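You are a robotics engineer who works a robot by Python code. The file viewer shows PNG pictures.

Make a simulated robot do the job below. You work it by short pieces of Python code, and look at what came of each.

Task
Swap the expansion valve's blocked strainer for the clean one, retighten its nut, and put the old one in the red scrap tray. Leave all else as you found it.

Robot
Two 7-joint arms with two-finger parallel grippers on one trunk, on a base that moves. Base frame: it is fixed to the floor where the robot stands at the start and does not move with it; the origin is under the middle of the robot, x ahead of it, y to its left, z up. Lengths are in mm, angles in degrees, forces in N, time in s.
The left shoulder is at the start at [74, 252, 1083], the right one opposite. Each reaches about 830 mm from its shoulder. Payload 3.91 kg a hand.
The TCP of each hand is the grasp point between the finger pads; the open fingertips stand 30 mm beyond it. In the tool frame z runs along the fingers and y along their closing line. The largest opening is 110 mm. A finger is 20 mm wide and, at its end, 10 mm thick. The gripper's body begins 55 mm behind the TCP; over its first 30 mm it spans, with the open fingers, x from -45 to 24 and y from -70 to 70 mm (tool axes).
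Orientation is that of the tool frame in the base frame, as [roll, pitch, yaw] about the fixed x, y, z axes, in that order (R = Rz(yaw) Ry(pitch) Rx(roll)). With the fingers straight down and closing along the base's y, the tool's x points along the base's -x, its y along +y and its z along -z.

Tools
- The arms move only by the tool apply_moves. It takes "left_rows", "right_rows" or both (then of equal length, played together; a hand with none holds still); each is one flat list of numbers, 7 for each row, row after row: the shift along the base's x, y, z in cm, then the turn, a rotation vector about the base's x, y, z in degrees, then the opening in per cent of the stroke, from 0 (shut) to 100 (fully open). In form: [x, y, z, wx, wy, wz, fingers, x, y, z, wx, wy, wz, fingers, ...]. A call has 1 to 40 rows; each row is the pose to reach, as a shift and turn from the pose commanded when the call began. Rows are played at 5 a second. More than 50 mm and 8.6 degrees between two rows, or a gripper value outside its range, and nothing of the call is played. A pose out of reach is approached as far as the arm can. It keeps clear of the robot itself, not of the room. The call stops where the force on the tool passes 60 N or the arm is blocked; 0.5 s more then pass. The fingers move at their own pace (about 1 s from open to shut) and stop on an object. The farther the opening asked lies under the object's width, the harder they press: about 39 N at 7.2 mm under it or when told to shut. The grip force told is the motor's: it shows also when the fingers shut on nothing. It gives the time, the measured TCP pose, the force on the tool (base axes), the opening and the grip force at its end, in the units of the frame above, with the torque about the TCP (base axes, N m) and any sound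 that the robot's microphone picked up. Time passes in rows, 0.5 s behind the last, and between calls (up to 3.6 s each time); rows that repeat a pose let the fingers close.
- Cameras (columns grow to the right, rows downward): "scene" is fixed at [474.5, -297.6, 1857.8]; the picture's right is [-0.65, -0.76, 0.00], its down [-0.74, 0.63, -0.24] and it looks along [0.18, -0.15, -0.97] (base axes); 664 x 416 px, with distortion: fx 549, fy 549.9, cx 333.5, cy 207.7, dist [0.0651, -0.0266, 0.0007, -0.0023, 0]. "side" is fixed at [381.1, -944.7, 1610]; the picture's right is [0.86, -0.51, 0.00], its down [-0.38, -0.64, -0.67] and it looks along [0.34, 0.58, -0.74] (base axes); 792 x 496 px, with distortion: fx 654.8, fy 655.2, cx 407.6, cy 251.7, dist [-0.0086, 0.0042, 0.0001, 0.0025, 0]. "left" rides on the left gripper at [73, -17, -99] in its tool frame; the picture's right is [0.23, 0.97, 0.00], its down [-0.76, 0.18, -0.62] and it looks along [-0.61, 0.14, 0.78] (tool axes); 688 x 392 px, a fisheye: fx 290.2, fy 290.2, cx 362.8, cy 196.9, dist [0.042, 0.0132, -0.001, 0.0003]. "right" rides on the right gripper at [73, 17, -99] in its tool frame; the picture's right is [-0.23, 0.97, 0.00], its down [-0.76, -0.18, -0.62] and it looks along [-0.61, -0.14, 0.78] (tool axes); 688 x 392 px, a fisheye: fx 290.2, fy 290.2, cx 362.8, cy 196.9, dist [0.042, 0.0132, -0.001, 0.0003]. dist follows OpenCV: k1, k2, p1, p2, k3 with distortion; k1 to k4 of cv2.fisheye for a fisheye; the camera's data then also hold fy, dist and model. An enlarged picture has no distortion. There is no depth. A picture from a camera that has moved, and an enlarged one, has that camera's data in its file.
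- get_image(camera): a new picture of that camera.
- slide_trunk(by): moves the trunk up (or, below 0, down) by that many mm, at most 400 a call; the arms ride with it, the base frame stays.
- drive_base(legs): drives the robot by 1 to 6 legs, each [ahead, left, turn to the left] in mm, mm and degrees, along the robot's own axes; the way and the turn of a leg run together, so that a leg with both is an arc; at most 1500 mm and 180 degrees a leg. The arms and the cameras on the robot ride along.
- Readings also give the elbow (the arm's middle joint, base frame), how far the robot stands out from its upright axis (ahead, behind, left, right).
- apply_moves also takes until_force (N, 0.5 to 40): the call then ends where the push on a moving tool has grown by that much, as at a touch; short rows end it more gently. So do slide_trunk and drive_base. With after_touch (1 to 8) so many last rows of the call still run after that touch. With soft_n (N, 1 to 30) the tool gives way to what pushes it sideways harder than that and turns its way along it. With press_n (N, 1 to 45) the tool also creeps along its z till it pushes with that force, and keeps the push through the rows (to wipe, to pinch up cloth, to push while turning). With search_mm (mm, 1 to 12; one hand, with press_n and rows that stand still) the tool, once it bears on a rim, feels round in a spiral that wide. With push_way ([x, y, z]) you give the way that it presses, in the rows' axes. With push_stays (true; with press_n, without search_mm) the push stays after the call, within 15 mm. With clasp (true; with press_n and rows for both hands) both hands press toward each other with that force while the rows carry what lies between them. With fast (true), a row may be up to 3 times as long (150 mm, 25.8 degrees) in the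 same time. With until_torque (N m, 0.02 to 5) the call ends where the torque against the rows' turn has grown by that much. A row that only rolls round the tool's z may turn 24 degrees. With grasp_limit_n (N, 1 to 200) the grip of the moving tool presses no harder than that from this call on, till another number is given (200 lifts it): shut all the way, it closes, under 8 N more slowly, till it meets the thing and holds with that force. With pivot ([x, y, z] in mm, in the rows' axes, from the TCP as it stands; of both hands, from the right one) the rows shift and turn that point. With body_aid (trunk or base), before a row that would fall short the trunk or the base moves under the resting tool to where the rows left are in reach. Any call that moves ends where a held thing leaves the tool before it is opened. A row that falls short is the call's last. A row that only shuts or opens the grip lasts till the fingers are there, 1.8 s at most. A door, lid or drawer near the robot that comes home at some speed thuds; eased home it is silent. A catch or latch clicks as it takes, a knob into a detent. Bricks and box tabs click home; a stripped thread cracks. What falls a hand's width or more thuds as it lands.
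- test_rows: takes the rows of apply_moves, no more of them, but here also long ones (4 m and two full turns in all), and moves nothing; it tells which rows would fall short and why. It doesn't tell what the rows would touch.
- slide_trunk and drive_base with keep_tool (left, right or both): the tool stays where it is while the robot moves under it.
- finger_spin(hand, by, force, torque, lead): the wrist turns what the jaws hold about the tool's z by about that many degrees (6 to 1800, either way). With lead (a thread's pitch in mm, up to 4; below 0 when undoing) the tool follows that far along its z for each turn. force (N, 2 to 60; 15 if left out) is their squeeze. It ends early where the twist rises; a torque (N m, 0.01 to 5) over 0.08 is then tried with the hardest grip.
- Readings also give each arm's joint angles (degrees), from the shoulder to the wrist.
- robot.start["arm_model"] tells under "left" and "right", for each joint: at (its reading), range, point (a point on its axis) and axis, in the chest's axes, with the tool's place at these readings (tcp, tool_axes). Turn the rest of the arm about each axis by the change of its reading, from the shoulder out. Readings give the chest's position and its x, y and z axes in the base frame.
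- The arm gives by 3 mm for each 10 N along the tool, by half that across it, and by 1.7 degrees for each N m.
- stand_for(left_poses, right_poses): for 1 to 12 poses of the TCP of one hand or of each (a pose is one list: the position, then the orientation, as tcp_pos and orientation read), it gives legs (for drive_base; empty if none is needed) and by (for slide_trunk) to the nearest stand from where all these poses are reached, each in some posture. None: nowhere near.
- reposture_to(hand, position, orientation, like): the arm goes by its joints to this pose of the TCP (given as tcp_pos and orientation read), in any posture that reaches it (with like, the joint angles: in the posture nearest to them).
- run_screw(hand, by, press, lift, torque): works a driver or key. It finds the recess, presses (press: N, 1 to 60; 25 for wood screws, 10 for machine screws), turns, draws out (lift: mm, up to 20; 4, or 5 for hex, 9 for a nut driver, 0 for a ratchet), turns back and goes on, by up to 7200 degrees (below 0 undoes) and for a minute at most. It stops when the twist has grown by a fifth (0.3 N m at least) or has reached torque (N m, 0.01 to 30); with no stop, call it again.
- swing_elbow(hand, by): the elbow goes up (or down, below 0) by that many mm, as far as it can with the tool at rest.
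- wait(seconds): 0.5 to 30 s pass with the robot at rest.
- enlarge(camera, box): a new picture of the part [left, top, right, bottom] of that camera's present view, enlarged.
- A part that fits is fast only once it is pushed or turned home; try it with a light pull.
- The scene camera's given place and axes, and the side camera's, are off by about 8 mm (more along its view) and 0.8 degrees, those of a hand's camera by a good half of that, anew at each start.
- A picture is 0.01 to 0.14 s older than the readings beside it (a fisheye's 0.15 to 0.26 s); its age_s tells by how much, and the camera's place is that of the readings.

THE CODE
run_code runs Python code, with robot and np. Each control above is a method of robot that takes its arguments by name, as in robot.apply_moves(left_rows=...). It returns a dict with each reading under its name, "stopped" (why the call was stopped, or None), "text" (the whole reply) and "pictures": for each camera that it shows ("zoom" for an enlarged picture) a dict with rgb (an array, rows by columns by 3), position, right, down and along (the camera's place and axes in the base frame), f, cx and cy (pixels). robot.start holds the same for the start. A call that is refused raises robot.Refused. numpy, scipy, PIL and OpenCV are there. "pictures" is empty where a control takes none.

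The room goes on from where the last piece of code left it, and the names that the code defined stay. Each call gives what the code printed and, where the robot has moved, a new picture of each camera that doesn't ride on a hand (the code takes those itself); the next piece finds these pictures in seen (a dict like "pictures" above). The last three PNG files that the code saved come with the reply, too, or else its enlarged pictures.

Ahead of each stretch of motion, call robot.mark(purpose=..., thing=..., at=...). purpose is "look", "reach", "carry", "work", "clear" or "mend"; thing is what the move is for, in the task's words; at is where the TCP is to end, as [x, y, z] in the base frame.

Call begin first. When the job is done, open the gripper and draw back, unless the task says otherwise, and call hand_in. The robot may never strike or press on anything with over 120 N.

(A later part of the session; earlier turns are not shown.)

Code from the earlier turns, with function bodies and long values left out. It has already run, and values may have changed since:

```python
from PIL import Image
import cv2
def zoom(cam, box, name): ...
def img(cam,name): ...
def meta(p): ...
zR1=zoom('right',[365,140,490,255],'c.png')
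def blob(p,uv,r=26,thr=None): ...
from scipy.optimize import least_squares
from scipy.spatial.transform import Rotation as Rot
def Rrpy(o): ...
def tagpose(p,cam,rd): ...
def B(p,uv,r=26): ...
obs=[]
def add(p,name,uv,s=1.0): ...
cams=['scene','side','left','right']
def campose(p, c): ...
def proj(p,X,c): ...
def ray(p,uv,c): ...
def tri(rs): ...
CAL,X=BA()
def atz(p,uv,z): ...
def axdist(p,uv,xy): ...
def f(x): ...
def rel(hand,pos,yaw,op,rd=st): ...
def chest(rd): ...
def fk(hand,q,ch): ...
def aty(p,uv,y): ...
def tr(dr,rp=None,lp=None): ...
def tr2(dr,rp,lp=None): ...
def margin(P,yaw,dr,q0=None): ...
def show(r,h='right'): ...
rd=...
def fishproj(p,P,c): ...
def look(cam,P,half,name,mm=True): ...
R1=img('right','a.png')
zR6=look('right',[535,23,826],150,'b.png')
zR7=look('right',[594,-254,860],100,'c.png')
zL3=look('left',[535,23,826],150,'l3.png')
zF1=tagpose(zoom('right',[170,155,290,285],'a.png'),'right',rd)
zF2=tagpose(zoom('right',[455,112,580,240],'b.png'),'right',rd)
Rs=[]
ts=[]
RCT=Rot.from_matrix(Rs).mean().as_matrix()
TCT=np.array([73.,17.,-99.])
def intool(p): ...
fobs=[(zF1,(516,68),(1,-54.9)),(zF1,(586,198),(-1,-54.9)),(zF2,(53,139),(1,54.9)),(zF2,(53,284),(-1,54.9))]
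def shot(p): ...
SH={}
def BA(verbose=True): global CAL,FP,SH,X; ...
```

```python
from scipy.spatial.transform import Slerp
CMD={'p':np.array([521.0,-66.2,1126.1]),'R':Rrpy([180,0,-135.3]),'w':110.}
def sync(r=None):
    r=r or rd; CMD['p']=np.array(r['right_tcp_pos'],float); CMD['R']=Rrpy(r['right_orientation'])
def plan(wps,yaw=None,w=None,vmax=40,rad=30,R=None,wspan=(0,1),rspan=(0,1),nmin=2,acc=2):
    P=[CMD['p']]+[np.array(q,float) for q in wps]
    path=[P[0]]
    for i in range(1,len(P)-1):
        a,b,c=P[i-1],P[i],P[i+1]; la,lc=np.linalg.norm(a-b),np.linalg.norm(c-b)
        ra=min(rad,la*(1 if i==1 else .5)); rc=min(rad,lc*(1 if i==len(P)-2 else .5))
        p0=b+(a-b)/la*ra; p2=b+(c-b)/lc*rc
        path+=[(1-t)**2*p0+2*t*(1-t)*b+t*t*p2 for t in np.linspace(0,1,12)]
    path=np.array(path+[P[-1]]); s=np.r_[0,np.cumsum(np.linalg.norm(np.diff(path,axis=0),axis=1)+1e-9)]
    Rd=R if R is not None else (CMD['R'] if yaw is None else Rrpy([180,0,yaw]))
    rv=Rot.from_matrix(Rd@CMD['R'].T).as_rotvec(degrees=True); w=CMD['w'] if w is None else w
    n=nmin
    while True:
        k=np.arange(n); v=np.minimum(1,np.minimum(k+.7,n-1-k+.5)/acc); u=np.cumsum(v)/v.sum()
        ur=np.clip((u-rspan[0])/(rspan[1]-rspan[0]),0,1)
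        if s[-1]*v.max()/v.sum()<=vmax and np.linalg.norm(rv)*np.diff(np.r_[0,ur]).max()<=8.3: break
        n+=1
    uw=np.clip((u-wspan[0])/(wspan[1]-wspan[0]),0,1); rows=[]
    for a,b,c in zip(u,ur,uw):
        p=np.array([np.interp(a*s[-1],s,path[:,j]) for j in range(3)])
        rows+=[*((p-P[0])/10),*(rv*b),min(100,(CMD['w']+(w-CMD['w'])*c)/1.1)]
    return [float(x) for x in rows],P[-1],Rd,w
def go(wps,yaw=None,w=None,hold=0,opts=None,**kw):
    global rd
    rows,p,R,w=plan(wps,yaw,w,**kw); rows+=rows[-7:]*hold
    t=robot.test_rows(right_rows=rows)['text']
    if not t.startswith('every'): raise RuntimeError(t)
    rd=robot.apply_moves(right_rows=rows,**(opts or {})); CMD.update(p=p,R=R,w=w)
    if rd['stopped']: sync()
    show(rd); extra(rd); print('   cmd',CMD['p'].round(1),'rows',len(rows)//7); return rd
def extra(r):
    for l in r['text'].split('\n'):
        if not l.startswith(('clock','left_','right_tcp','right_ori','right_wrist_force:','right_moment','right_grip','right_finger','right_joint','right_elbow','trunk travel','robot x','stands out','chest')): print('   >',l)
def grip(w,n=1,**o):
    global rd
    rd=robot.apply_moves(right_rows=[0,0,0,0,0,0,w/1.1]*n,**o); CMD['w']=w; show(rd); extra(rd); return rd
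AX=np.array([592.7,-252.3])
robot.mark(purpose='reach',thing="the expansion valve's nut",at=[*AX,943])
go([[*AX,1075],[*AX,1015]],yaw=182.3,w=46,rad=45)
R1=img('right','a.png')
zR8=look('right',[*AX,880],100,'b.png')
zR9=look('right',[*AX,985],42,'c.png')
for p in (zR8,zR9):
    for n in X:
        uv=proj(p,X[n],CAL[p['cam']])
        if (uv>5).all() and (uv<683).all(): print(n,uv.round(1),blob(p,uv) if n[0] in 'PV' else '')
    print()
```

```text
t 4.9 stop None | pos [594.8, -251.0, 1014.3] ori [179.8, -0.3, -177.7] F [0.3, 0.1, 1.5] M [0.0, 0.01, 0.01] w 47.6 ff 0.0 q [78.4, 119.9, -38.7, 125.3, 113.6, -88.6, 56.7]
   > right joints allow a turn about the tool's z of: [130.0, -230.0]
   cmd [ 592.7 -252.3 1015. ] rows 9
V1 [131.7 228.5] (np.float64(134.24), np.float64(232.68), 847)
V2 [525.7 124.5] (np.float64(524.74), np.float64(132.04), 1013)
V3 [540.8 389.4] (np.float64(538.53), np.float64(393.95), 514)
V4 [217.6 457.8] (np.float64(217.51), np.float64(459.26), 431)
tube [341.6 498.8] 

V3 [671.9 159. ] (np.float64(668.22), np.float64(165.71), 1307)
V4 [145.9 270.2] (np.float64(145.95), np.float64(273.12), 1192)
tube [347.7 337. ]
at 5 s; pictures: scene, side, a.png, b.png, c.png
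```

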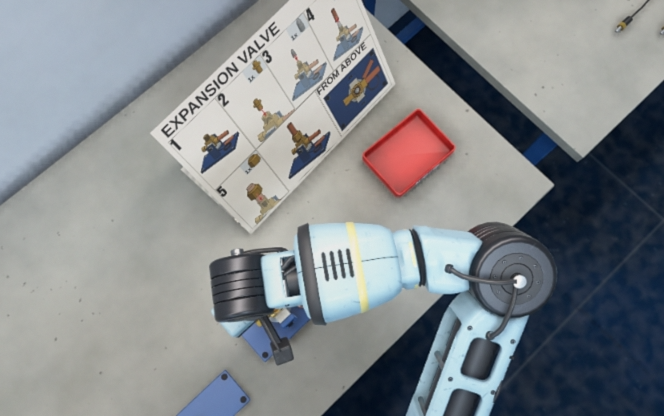

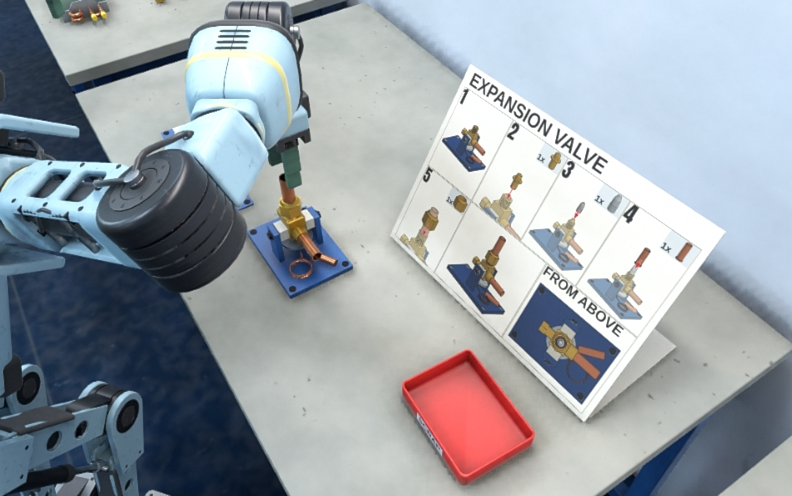

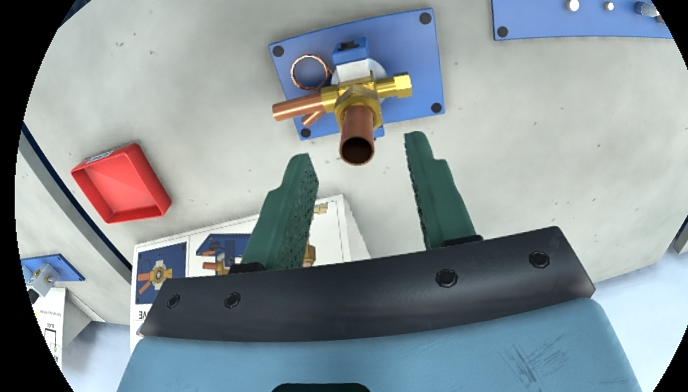

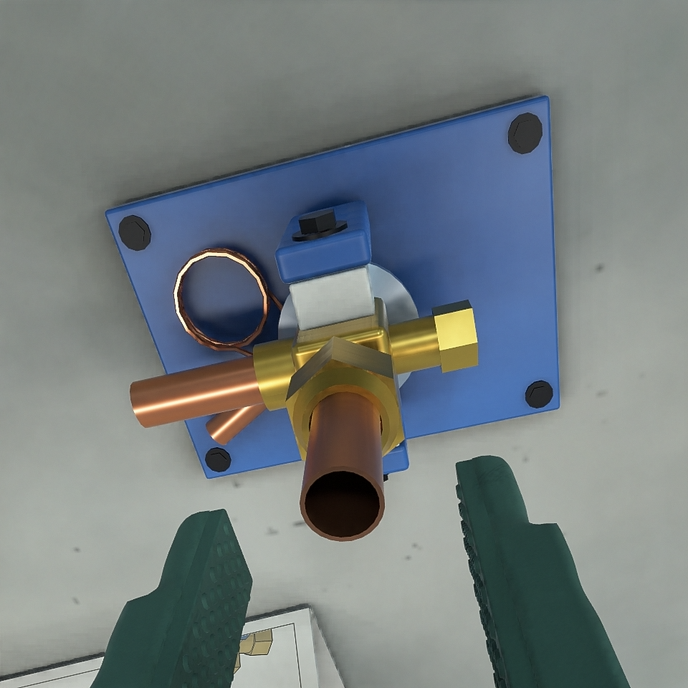

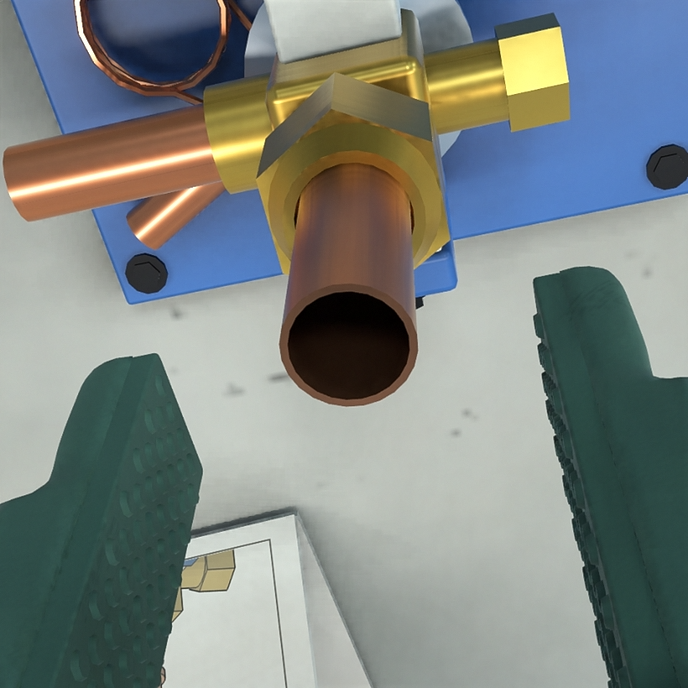

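```python
r=robot.get_image(camera='right'); print(r.keys()); print(r['text'][:400])
for n,uv in [('V1',(134.24,232.68)),('V2',(524.74,132.04)),('V3',(538.53,393.95)),('V4',(217.5,459.26)),('tube',(342.5,504.5))]: add(zR8,n,uv)
add(zR9,'tube',(348.5,346.5),2)
fobs+=[(zR9,(158,353),(1,-23.8)),(zR9,(203,471),(-1,-23.8)),(zR9,(533,277),(1,23.8))]
import inspect
SIG=np.array([.7,.7,.7,.12,.12,.12])
def BA(verbose=True):
    global CAL,X,SH,FP
    names=sorted({o[1] for o in obs})
    shots=sorted({shot(o[0]) for o in obs if o[0]['cam'] in('left','right')})
    X0=[X[nm] if nm in X else tri([ray(p,uv,CAL[p['cam']]) for p,n,uv,s in obs if n==nm]) for nm in names]
    x0=np.concatenate([np.concatenate([CAL[c] for c in cams]),np.ravel(X0),np.zeros(6*len(shots)),[10,30,0]])
    k0=24+3*len(names)
    def un(x): return {c:x[6*i:6*i+6] for i,c in enumerate(cams)},{n:x[24+3*i:27+3*i] for i,n in enumerate(names)},{s:x[k0+6*i:k0+6*i+6] for i,s in enumerate(shots)},x[-3:]
    def f(x):
        C,XX,S,fp=un(x); r=[]
        for p,n,uv,s in obs: r+=list((proj(p,XX[n],C[p['cam']]+S.get(shot(p),0))-uv)/(s*(0.5 if n[0] in 'PV' else 1)))
        for p,uv,(sx,y) in fobs: r+=list((proj(intool(p),[fp[0]*sx,y+np.sign(y)*fp[2],fp[1]],C['right'])-uv)/(p['f']*0.25/150))
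        r+=[(fp[0]-10)/1,(fp[1]-30)/0.5,fp[2]/1.0]
        for c in cams:
            k=1 if c in('scene','side') else .55
            r+=list(C[c]/(k*np.array([5,5,8,.5,.5,.5])))
        for s in shots: r+=list(S[s]/SIG)
        for g in (['V1','V2','V3','V4'],['P1','P2','P3','P4']):
            z=np.array([XX[n][2] for n in g]); r+=list((z-z.mean())/0.05)
        return np.array(r)
    s=least_squares(f,x0)
    CAL,X,SH,FP=un(s.x); cov=np.linalg.inv(s.jac.T@s.jac); Cs,Xs,_,_=un(np.sqrt(np.diag(cov)))
    if verbose:
        n=2*len(obs)
        print('rms',np.sqrt(np.mean(s.fun[:n]**2)).round(2),'max',np.abs(s.fun[:n]).max().round(2),'finger',s.fun[n:n+2*len(fobs)].round(1),FP.round(2))
        for c in cams: print(c,CAL[c].round(2),Cs[c].round(2))
        for n in names: print(n,X[n].round(1),Xs[n].round(1))
        for k in shots: print(k[0],np.array(k[1]),SH[k].round(2))
        print('plate centre',np.mean([X[n] for n in ('V1','V2','V3','V4')],0).round(1))
BA()
def cc(p): return CAL[p['cam']]+SH.get(shot(p),0)
def toolpose(p):
    o,R=campose(p,cc(p)); ot,Rt=campose(intool(p),CAL['right'])
    RT=R@Rt.T; return o-RT@ot,RT
def tp(p):
    t,RT=toolpose(p); print('tool',t.round(2),Rot.from_matrix(RT).as_euler('xyz',degrees=True).round(2),'tip20',(t+20*RT[:,2]).round(2)); return t,RT
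tp(zR8); print(shot(zR8),shot(zR9),r['pictures']['right']['position'])
```

```text
dict_keys(['stopped', 'text', 'taken', 'pictures'])
taken
rms 0.29 max 0.89 finger [-0.1 -0.1  0.2  0.5  0.6  0.2 -0.4 -0.6 -0.1 -0.6  0.3  0.  -0.1  0.5] [ 9.77 29.92  0.77]
scene [-2.37 -0.59  3.78 -0.11 -0.37  0.16] [3.12 3.14 2.62 0.19 0.18 0.13]
side [ 1.48  6.01  3.58 -0.29  0.07  0.04] [2.27 1.71 3.23 0.09 0.13 0.11]
left [ 1.18 -0.58 -2.94  0.09  0.    0.17] [1.07 1.21 1.21 0.15 0.13 0.12]
right [ 1.23 -1.91 -0.63  0.22  0.31 -0.63] [0.3  0.43 0.88 0.11 0.1  0.08]
P1 [ 511.2 -106.4  823.5] [0.8 0.6 1.5]
P2 [500.5 155.9 823.5] [1.  1.2 1.5]
P3 [552.6 158.2 823.5] [1.1 1.2 1.5]
P4 [ 563.2 -104.2  823.5] [0.9 0.6 1.5]
V1 [ 550.2 -325.2  829.4] [0.9 0.7 1.5]
V2 [ 544.4 -183.2  829.4] [0.9 0.6 1.5]
V3 [ 636.6 -179.5  829.4] [1.1 0.6 1.5]
V4 [ 642.  -321.5  829.4] [1.1 0.7 1.5]
hole [527.9 126.2 839.6] [1.  1.2 1.6]
pegB [534.4 -23.8 828.9] [0.9 0.8 1.6]
pegS [532.1  26.1 829. ] [0.9 0.9 1.6]
str [529.9  76.1 853.6] [1.  1.  1.5]
tube [ 592.9 -252.6  979. ] [0.9 0.5 1.2]
left [ 321.1  131.7 1221.2] [-0.36  0.09 -0.03 -0.04 -0.08  0.01]
left [ 359.   -37.7 1221.6] [ 0.43 -0.12 -0.04  0.05  0.08  0.02]
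right [ 289.2 -300.5 1225.1] [-0.47 -0.09  0.3   0.03 -0.11  0.01]
right [ 457.3 -106.4 1225.2] [ 0.16  0.58  0.62 -0.04  0.    0.  ]
right [ 522.4 -237.4 1113.9] [-0.43 -0.25 -0.83  0.02  0.1  -0.13]
plate centre [ 593.3 -252.4  829.4]
tool [ 594.95 -251.55 1015.15] [ 179.95   -0.19 -177.6 ] tip20 [ 594.88 -251.54  995.15]
('right', (np.float64(522.4), np.float64(-237.4), np.float64(1113.9))) ('right', (np.float64(522.4), np.float64(-237.4), np.float64(1113.9))) [ 522.4 -237.4 1113.9]
at 5 s; pictures: none, as the robot has not moved
```

```python
AX=np.array([593.1,-252.5])
CMD['p']=np.array([594.6,-251.6,1015.1])
go([[*AX,1000],[*AX,943]],w=39,vmax=22,opts={})
def pnp(p,pairs,prior=True):
    def f(s):
        r=list(s/SIG/ (1 if prior else 3))
        for P,uv in pairs: r+=list((proj(p,P,CAL['right']+s)-uv)/0.4)
        return r
    s=least_squares(f,np.zeros(6)); SH[shot(p)]=s.x; print('pnp',s.x.round(2),np.round(s.fun[6:],1)); return tp(p)
def bolts(p,names):
    out=[]
    for n in names:
        uv=proj(p,X[n],CAL[p['cam']])
        if (uv>20).all() and (uv<668).all():
            b=blob(p,uv,34); 
            ring=proj(p,X[n]+5.65*np.array([[np.cos(a),np.sin(a),0] for a in np.linspace(0,2*np.pi,40)]),CAL[p['cam']]); ar=cv2.contourArea(ring.astype(np.float32))
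            print(n,uv.round(1),b and np.round(b,1),round(ar))
            if b and 0.85<b[2]/ar<1.25: out.append((n,b[:2]))
    return out
zR10=look('right',[*AX,860],120,'a.png'); bl=bolts(zR10,['V1','V2','V3','V4'])
zR11=look('right',[*AX,920],35,'b.png')
zS8=look('side',[*AX,930],60,'c.png')
pnp(zR10,[(X[n],uv) for n,uv in bl])
```

```text
t 6.4 stop None | pos [592.9, -252.0, 943.3] ori [-179.7, 0.0, -177.7] F [-0.6, -0.7, 0.2] M [0.01, 0.03, -0.03] w 40.7 ff 0.0 q [76.8, 119.5, -50.2, 129.6, 105.3, -77.2, 58.2]
   > right joints allow a turn about the tool's z of: [130.0, -230.0]
   cmd [ 593.1 -252.5  943. ] rows 6
V1 [173.6 244.4] [176.1 244.5 513. ] 518
V2 [491.6 164. ] [488.7 165.  694. ] 713
V3 [493.8 364.4] [492.  362.5 269. ] 313
V4 [245.9 410.9] [ 258.8  418.1 2097. ] 245
pnp [ 0.11  1.25 -2.61 -0.01 -0.02  0.06] [-1.3  0.2  1.  -0.3  0.2  0.8]
tool [ 592.92 -252.56  947.49] [-179.75    0.07 -177.79] tip20 [ 592.95 -252.65  927.49]
at 6 s; pictures: scene, side, a.png, b.png, c.png
```

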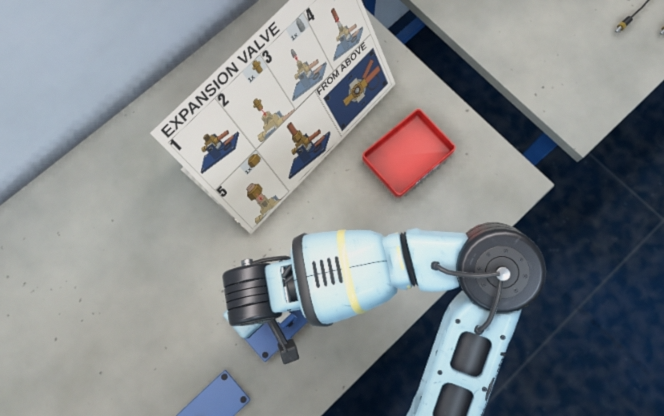

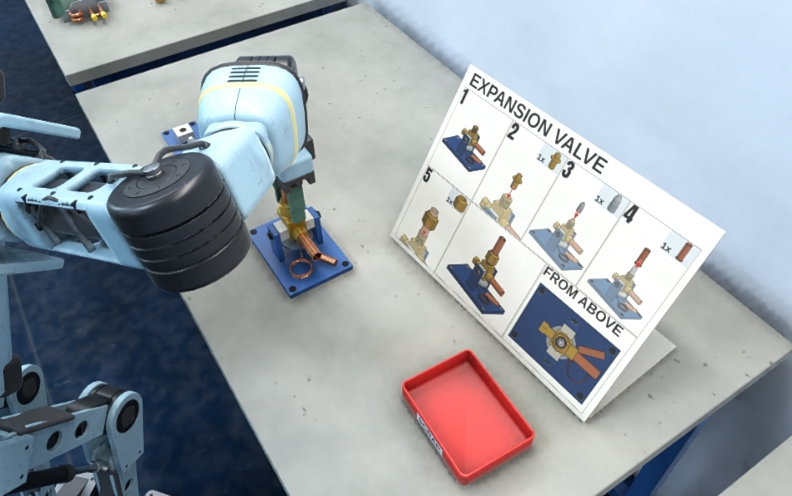

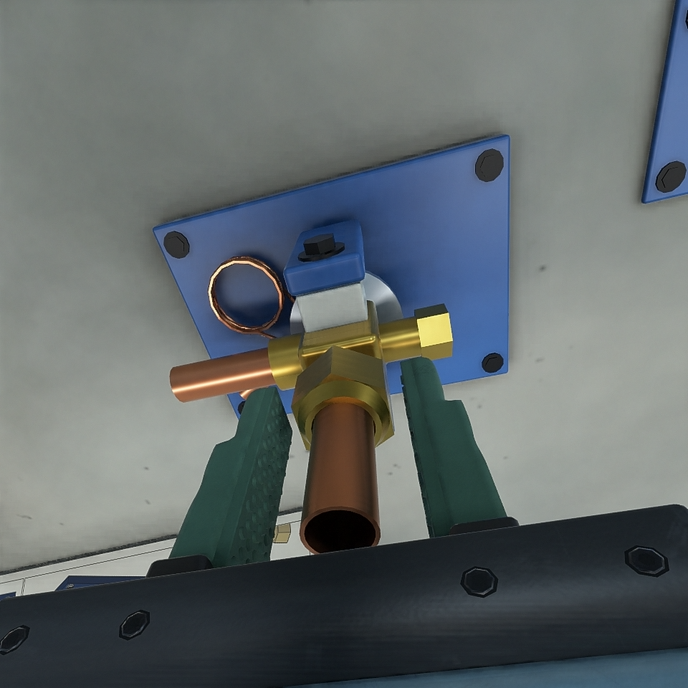

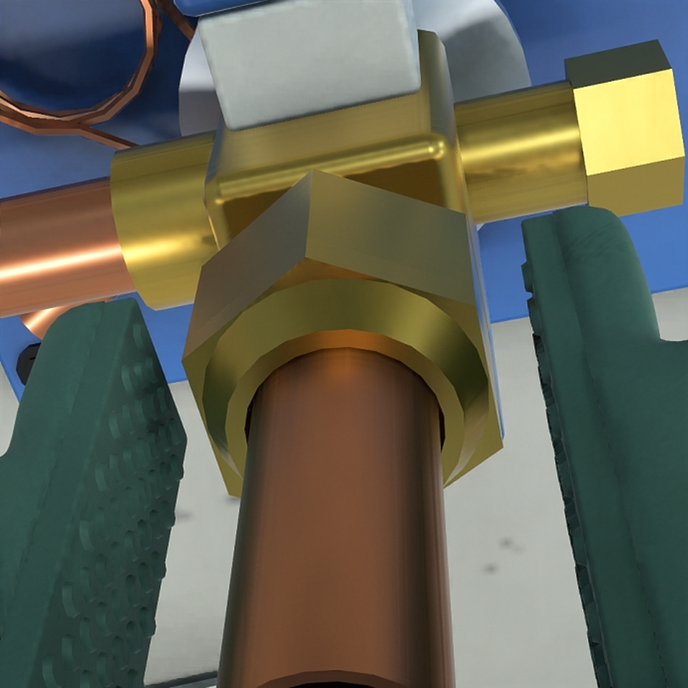

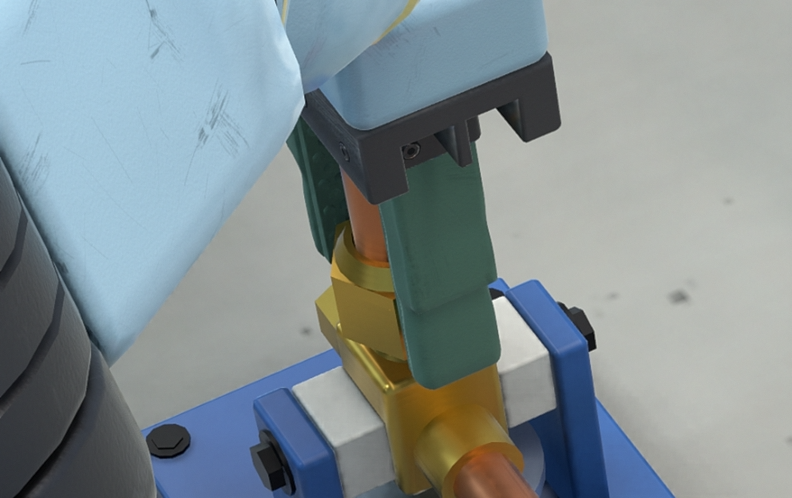

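```python
zR12=look('right',[*AX,860],120,'a.png'); bl=bolts(zR12,['V1','V2','V3','V4'])
print(shot(zR12),shot(zR10),zR12['age_s'],zR12['f'],zR10['f'])
zR13=look('right',[*AX,920],35,'b.png')
def hexfit(p,ho,h=20):
    q=intool(p)
    def f(x):
        r=[]
        for uv,k,top in ho:
            a=np.radians(x[3]+60*k); P=[x[0]+17.32*np.cos(a),x[1]+17.32*np.sin(a),x[2]-top*x[4]]
            r+=list(proj(q,P,CAL['right'])-uv)
        return r
    s=least_squares(f,[0,0,30,0,h]); print('hex in tool x,y,zbottom,ang,h',s.x.round(2),np.round(s.fun,1)); return s.x
hexfit(zR11,[((312,170),0,0),((307,258),0,1),((203,267),-1,0),((183,362),-1,1),((464,212),1,0),((476,303),1,1),((502,448),2,1),((228,494),-2,1)])
```

```text
V1 [173.6 244.4] [176.1 244.5 513. ] 518
V2 [491.6 164. ] [488.7 165.  691. ] 713
V3 [493.8 364.4] [492.1 362.5 267. ] 313
V4 [245.9 410.9] [ 259.  418. 2032.] 245
('right', (np.float64(519.8), np.float64(-238.2), np.float64(1043.5))) ('right', (np.float64(519.8), np.float64(-238.2), np.float64(1043.5))) 0.224 430.7 430.7
hex in tool x,y,zbottom,ang,h [-0.58  0.22 37.32 -0.11 20.19] [ 0.6 -1.2 -1.1 -0.6 -1.2 -0.7 -0.5 -0.4  0.   1.7 -0.2  2.6  0.7 -1.8  1.8  0.2]
at 6 s; pictures: a.png, b.png
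```

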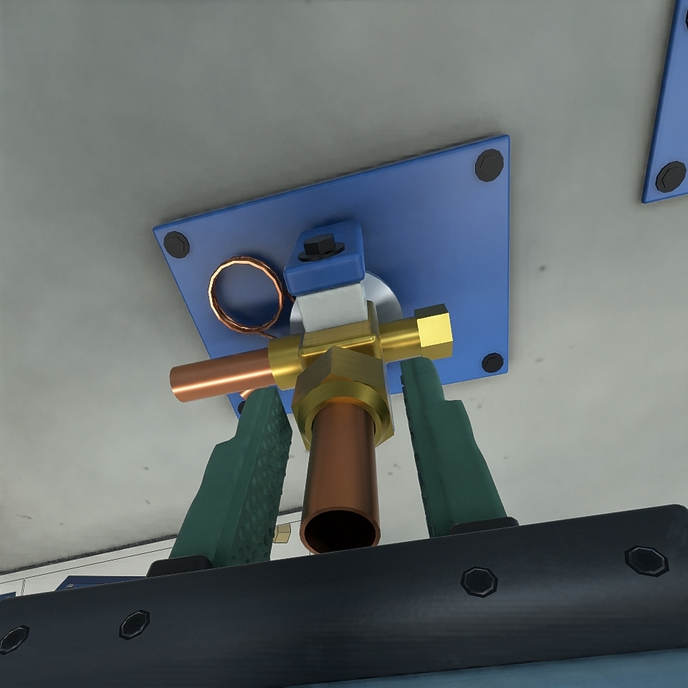

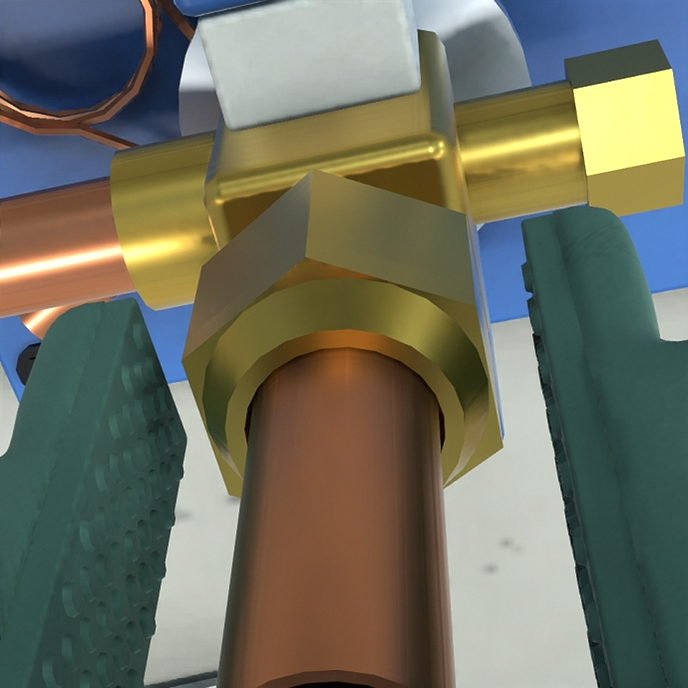

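```python
zS8=look('side',[*AX,925],45,'c.png')
def draw(p,polys,name,c=None):
    im=p['rgb'].copy()
    for P,col in polys:
        uv=proj(p,np.array(P,float),cc(p) if c is None else c)
        cv2.polylines(im,[np.round(uv*16).astype(np.int32)],False,col,1,cv2.LINE_AA,4)
    Image.fromarray(im).save(name)
def circ(c,r,n=40,a0=0): 
    a=np.radians(a0)+np.linspace(0,2*np.pi,n+1); return np.array(c)+r*np.stack([np.cos(a),np.sin(a),0*a],1)
Rt=Rrpy([180,0,182.3]); pol=[]
for z,col in [(943.3,(255,0,0))]:
    for y in (-21.1,21.1,-30.4):
        pol.append(([np.array([592.9,-252.5,z])+Rt@v for v in [[9.8,y,0],[9.8,y,30],[-9.8,y,30],[-9.8,y,0]]],col))
pol+=[(circ([*AX,z],17.32,6,2.3),(0,255,255)) for z in (910.9,930.9)]
draw(zS8,pol,'a.png')
```

```text
at 6 s; pictures: c.png, a.png
```

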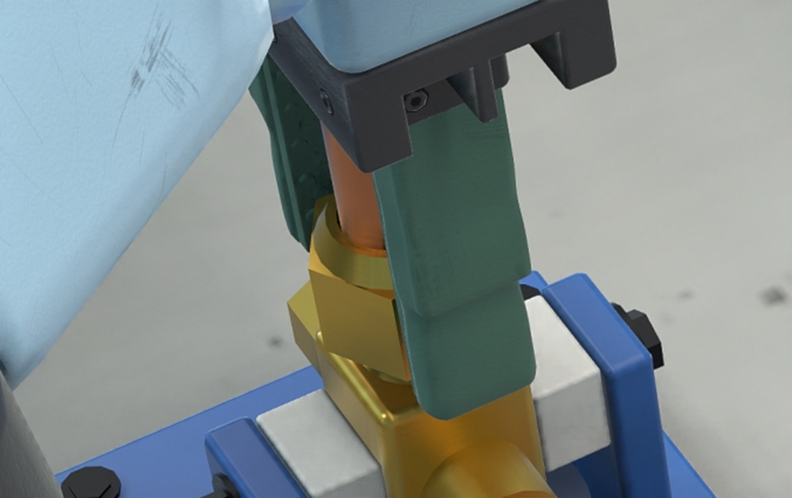

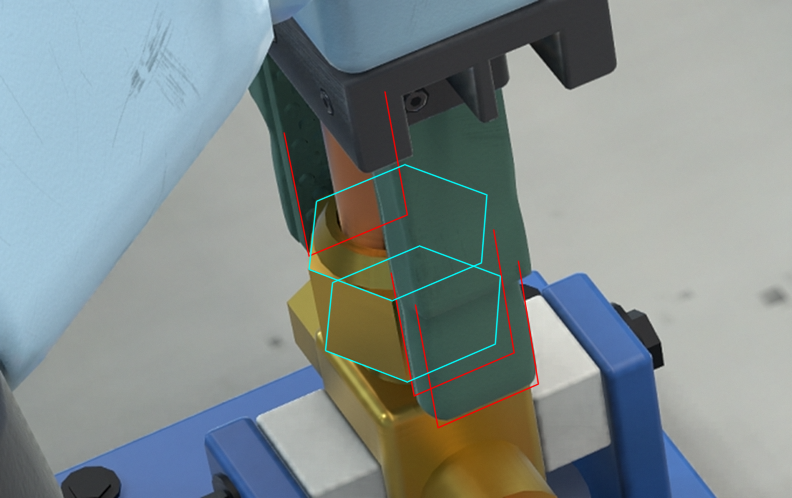

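```python
robot.mark(purpose='work',thing="the expansion valve's nut",at=[*AX,952])
rd=robot.finger_spin(hand='right',by=-1800,force=25,torque=1.5,lead=-2.0)
show(rd); extra(rd)
zR14=look('right',[*AX,925],40,'a.png')
zS9=look('side',[*AX,930],50,'b.png')
```

```text
t 64.5 stop it has come off its thread and is still held | pos [593.9, -252.8, 956.8] ori [-179.8, 0.3, 32.3] F [-0.1, -0.8, 0.2] M [0.0, -0.02, 0.01] w 29.8 ff 22.7 q [78.5, 119.2, -49.2, 128.6, 106.9, -79.9, -152.5]
   > fingers rolled: -1470.0
   > strokes: 9
   > stopped: it has come off its thread and is still held
at 64 s; pictures: scene, side, a.png, b.png
```

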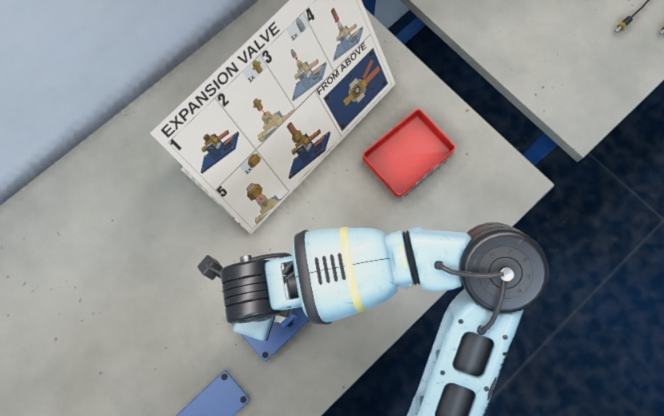

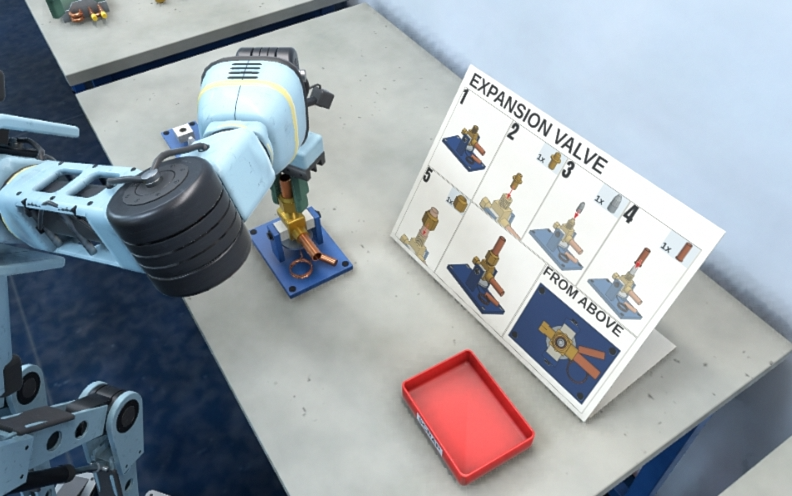

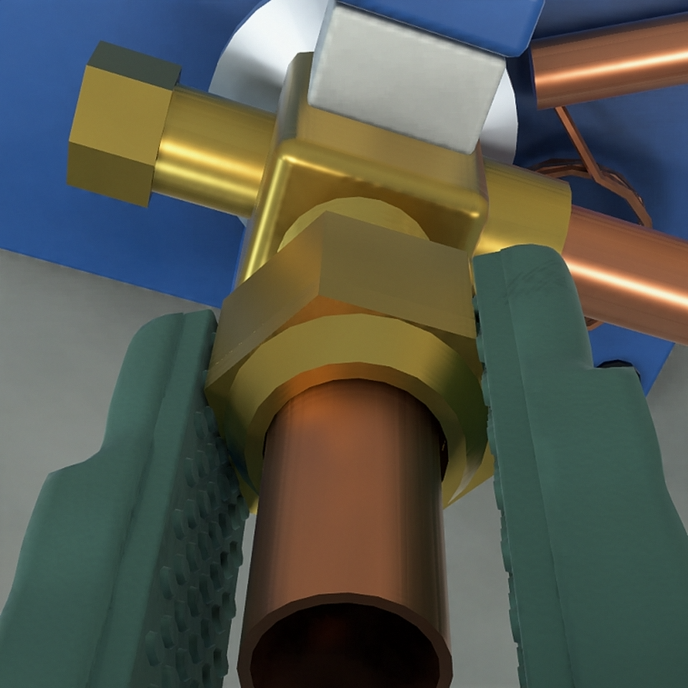

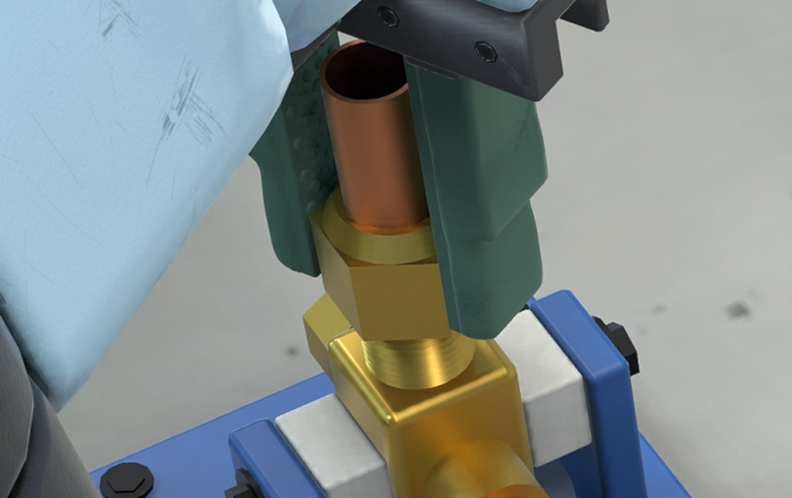

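```python
hx=hexfit(zR14,[((326,211),0,0),((319,294),0,1),((220,303),-1,0),((205,393),-1,1),((471,258),1,0)])
print('tube top now',axdist(zS9,(320,72),AX), proj(zS9,X['tube'],CAL['side']))
zR15=look('right',[*AX,850],120,'a.png'); bl=bolts(zR15,['V1','V2','V3','V4'])
t_,R_=pnp(zR15,[(X[n],uv) for n,uv in bl])
def plan(wps,yaw=None,w=None,vmax=40,rad=30,R=None,wspan=(0,1),rspan=(0,1),nmin=2,acc=2):
    P=[CMD['p']]+[np.array(q,float) for q in wps]
    path=[P[0]]
    for i in range(1,len(P)-1):
        a,b,c=P[i-1],P[i],P[i+1]; la,lc=np.linalg.norm(a-b),np.linalg.norm(c-b)
        r_=rad[i-1] if isinstance(rad,(list,tuple)) else rad
        ra=min(r_,la*(1 if i==1 else .5)); rc=min(r_,lc*(1 if i==len(P)-2 else .5))
        p0=b+(a-b)/la*ra; p2=b+(c-b)/lc*rc
        path+=[(1-t)**2*p0+2*t*(1-t)*b+t*t*p2 for t in np.linspace(0,1,12)]
    path=np.array(path+[P[-1]]); s=np.r_[0,np.cumsum(np.linalg.norm(np.diff(path,axis=0),axis=1)+1e-9)]
    Rd=R if R is not None else (CMD['R'] if yaw is None else Rrpy([180,0,yaw]))
    rv=Rot.from_matrix(Rd@CMD['R'].T).as_rotvec(degrees=True); w=CMD['w'] if w is None else w
    n=nmin
    while True:
        k=np.arange(n); v=np.minimum(1,np.minimum((k+.7)/acc,((n-1-k+.55)/(acc+.6))**1.7)); u=np.cumsum(v)/v.sum()
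        ur=np.clip((u-rspan[0])/(rspan[1]-rspan[0]),0,1)
        if s[-1]*v.max()/v.sum()<=vmax and np.linalg.norm(rv)*np.diff(np.r_[0,ur]).max()<=8.3: break
        n+=1
    uw=np.clip((u-wspan[0])/(wspan[1]-wspan[0]),0,1); rows=[]
    for a,b,c in zip(u,ur,uw):
        p=np.array([np.interp(a*s[-1],s,path[:,j]) for j in range(3)])
        rows+=[*((p-P[0])/10),*(rv*b),max(0,min(100,(CMD['w']+(w-CMD['w'])*c)/1.1))]
    return [float(x) for x in rows],P[-1],Rd,w
CMD.update(p=np.array([593.2,-252.6,956.8]),R=Rrpy([180,0,32.3]),w=0.)
NUTP=np.array([536.6,-73.8])
robot.mark(purpose='carry',thing="the expansion valve's nut",at=[*NUTP,855])
go([[593.2,-252.6,1022]],vmax=14,opts=dict(grasp_limit_n=25))
zR16=look('right',[*AX,990],40,'a.png')
zS10=look('side',[*AX,965],70,'b.png')
zR17=look('right',[*AX,850],120,'c.png'); bl=bolts(zR17,['V1','V2','V3','V4'])
t_,R_=pnp(zR17,[(X[n],uv) for n,uv in bl])
```

```text
hex in tool x,y,zbottom,ang,h [ 0.89  0.33 30.71  0.34 19.29] [ 0.8  1.5  1.4  0.6  0.9  0.8 -2.5 -1.  -0.6 -2. ]
tube top now (8.88, 980.0) [366.81665884  68.42114083]
V1 [448.2 441.6] None 287
V2 [181.7 367. ] [182.5 365.2 353. ] 391
V3 [204.2 147.8] [204.8 144.8 819. ] 857
V4 [537.1 269.8] [539.6 266.9 552. ] 574
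pnp [-0.33  0.35  0.74 -0.09 -0.09  0.04] [ 0.1  0.3  0.3 -0.4 -0.6  0.3]
tool [ 594.51 -252.81  956.09] [-179.78    0.37   32.16] tip20 [ 594.36 -252.82  936.09]
t 66.3 stop None | pos [592.8, -252.9, 1022.7] ori [-179.8, 0.4, 32.3] F [-0.3, 0.1, 0.0] M [0.0, 0.03, 0.01] w 29.8 ff 23.0 q [79.1, 120.0, -37.8, 124.9, 114.4, -90.3, -153.3]
   > right joints allow a turn about the tool's z of: [340.0, -20.0]
   cmd [ 593.2 -252.6 1022. ] rows 8
V1 [458.2 464.3] [460.2 464.3 364. ] 396
V2 [161.1 374.6] [162.  374.1 462. ] 513
V3 [195.3 128.4] [195.9 126.8 924. ] 964
V4 [551.  262.4] [554.1 260.8 680. ] 701
pnp [-0.22 -0.35  1.18 -0.03 -0.1   0.02] [ 0.1 -0.5 -0.   0.4  0.7 -0.3 -0.9  0.4]
tool [ 593.59 -251.66 1020.82] [-179.76    0.3    32.18] tip20 [ 593.45 -251.65 1000.82]
at 66 s; pictures: scene, side, a.png, b.png, c.png
```

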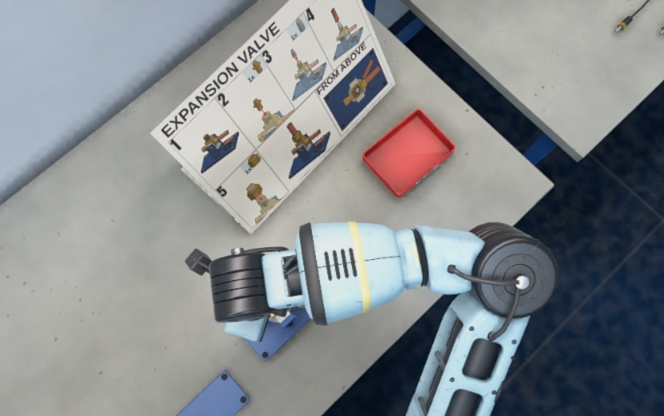

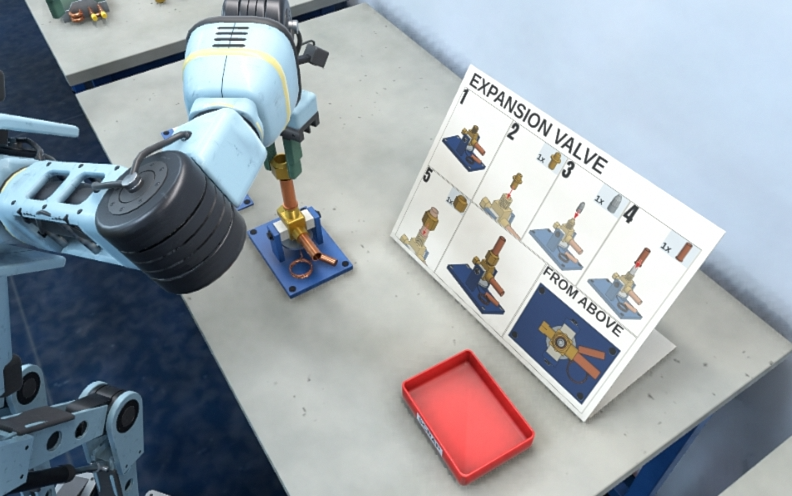

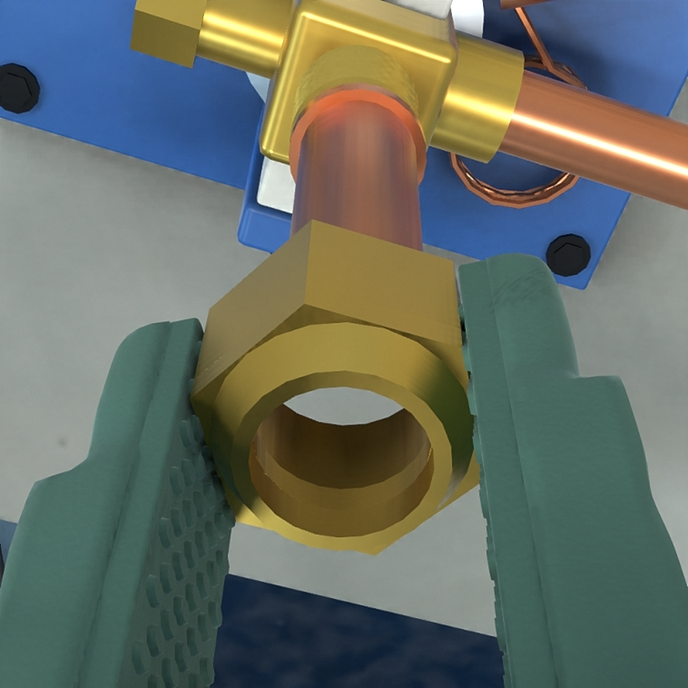

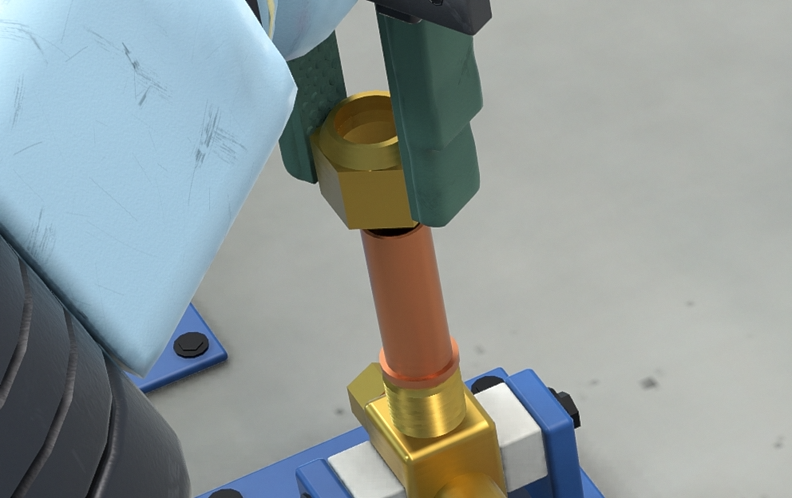

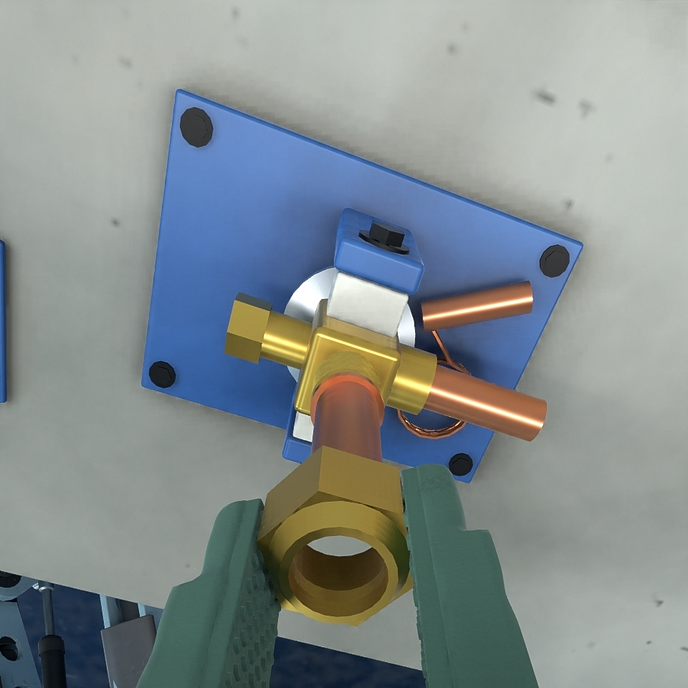

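```python
for n,uv in bl: add(zR17,n,uv)
for n,uv in bolts(zR15,['V2','V3','V4']): add(zR15,n,uv)
hx=hexfit(zR16,[((312,219),0,0),((305,302),0,1),((208,309),-1,0),((190,399),-1,1),((457,266),1,0),((374,554),3,1),((237,523),-2,1)])
print('flare',axdist(zS10,(379,360),AX),axdist(zS10,(460,352),AX))
go([[*NUTP,1010],[*NUTP,859]],rad=95,vmax=40)
go([[*NUTP,849]],vmax=2.0,acc=1,opts=dict(until_force=2.5))
zR18=look('right',[*NUTP,830],60,'a.png')
zL4=look('left',[*NUTP,840],50,'b.png')
```

```text
V2 [181.7 367. ] [182.5 365.2 353. ] 391
V3 [204.2 147.8] [204.8 144.8 819. ] 857
V4 [537.1 269.8] [539.6 266.9 552. ] 574
hex in tool x,y,zbottom,ang,h [ 0.27  0.15 32.45  0.2  19.41] [ 0.8  1.5  1.5 -0.2  0.5  1.9  0.5 -0.8 -2.3 -2.9  1.5  2.4 -2.7 -1.7]
flare (10.98, 927.0) (-11.79, 924.9)
t 68.9 stop None | pos [535.3, -73.8, 860.1] ori [-179.8, 0.2, 32.3] F [-0.6, 0.3, -0.6] M [0.01, 0.0, -0.01] w 29.8 ff 22.8 q [-3.1, 120.9, 16.5, 134.0, 95.4, -57.5, -111.6]
   > right joints allow a turn about the tool's z of: [290.0, -60.0]
   cmd [536.6 -73.8 859. ] rows 10
t 70.2 stop stopped in row 4 (right hand): the force on the tool changed by as much as was asked; the commanded pose now lies on the row's line, as far along as the tool got | pos [536.7, -72.4, 857.4] ori [-179.8, 0.2, 32.3] F [0.8, 0.1, -0.2] M [0.02, 0.02, 0.0] w 29.8 ff 22.8 q [-3.7, 120.9, 16.4, 133.8, 94.8, -57.0, -111.5]
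   > right joints allow a turn about the tool's z of: [290.0, -60.0]
   > stopped in row 4 (right hand): the force on the tool changed by as much as was asked; the commanded pose now lies on the row's line, as far along as the tool got
   cmd [536.7 -72.4 857.4] rows 7
at 70 s; pictures: scene, side, a.png, b.png
```

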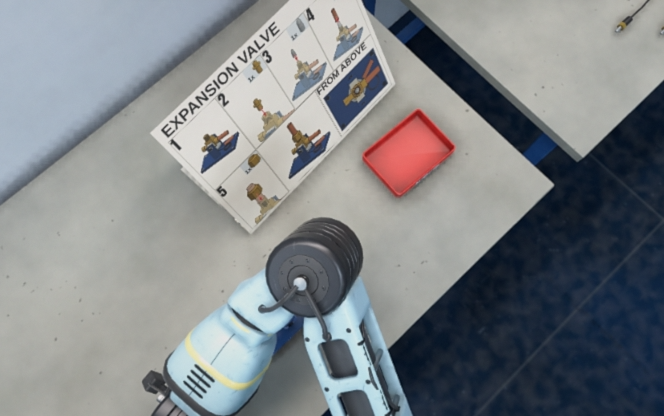

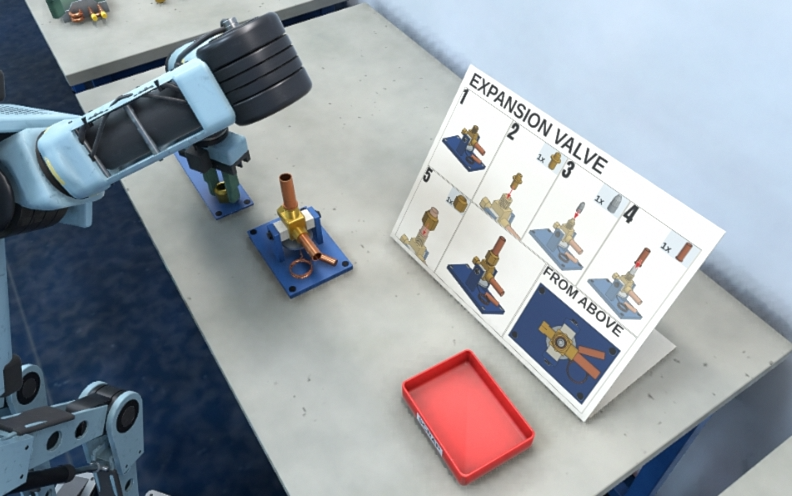

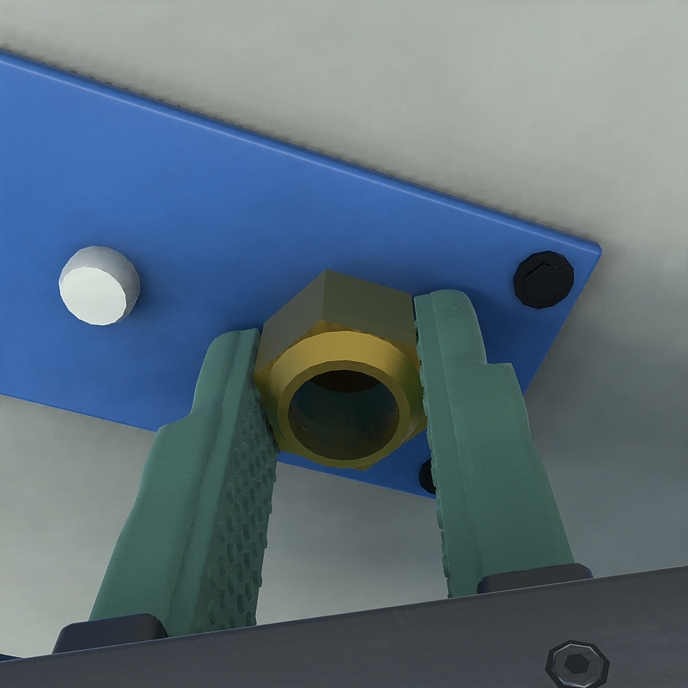

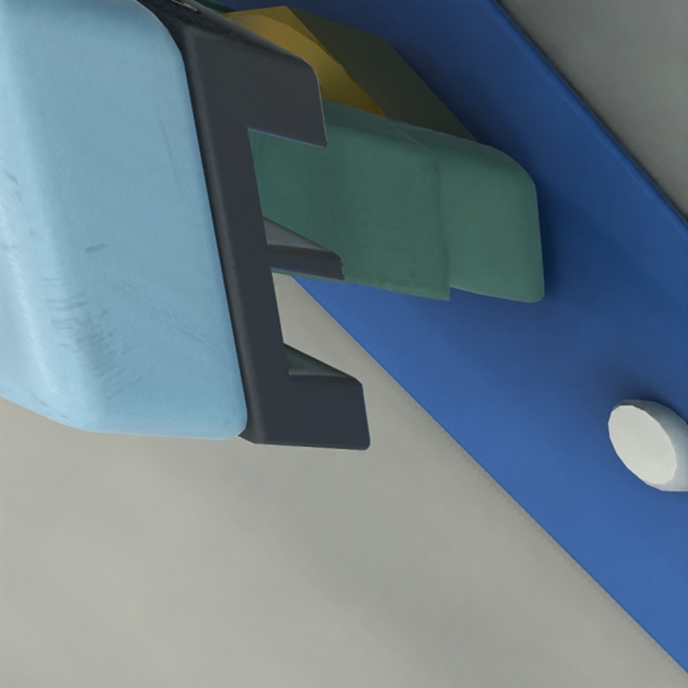

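```python
zR19=look('right',[534,-20,828],110,'a.png')
for n in ['pegB','pegS','str','P4','P1','P3']: print(n,proj(zR19,X[n],CAL['right']).round(1),proj(zR18,X[n],CAL['right']).round(1))
print(blob(zR18,(543,279),45))
zR20=look('right',[531,50,835],50,'b.png')
for n in ['pegS','str']: print(n,proj(zR20,X[n],CAL['right']).round(1))
zS11=look('side',[*NUTP,835],55,'c.png')
```

```text
pegB [286.7 309.6] [ 92.8 293.4]
pegS [223.3 292.8] [-197.3  216.4]
str [113.  284.1] [-701.8  176.8]
P4 [385.1 307.1] [542.9 281.8]
P1 [363.2 349.8] [442.9 477.1]
P3 [-22.4 181.5] [-1320.9  -292.7]
(np.float64(543.19), np.float64(280.04), 2523)
pegS [446.4 585.5]
str [225.8 568.2]
at 70 s; pictures: a.png, b.png, c.png
```

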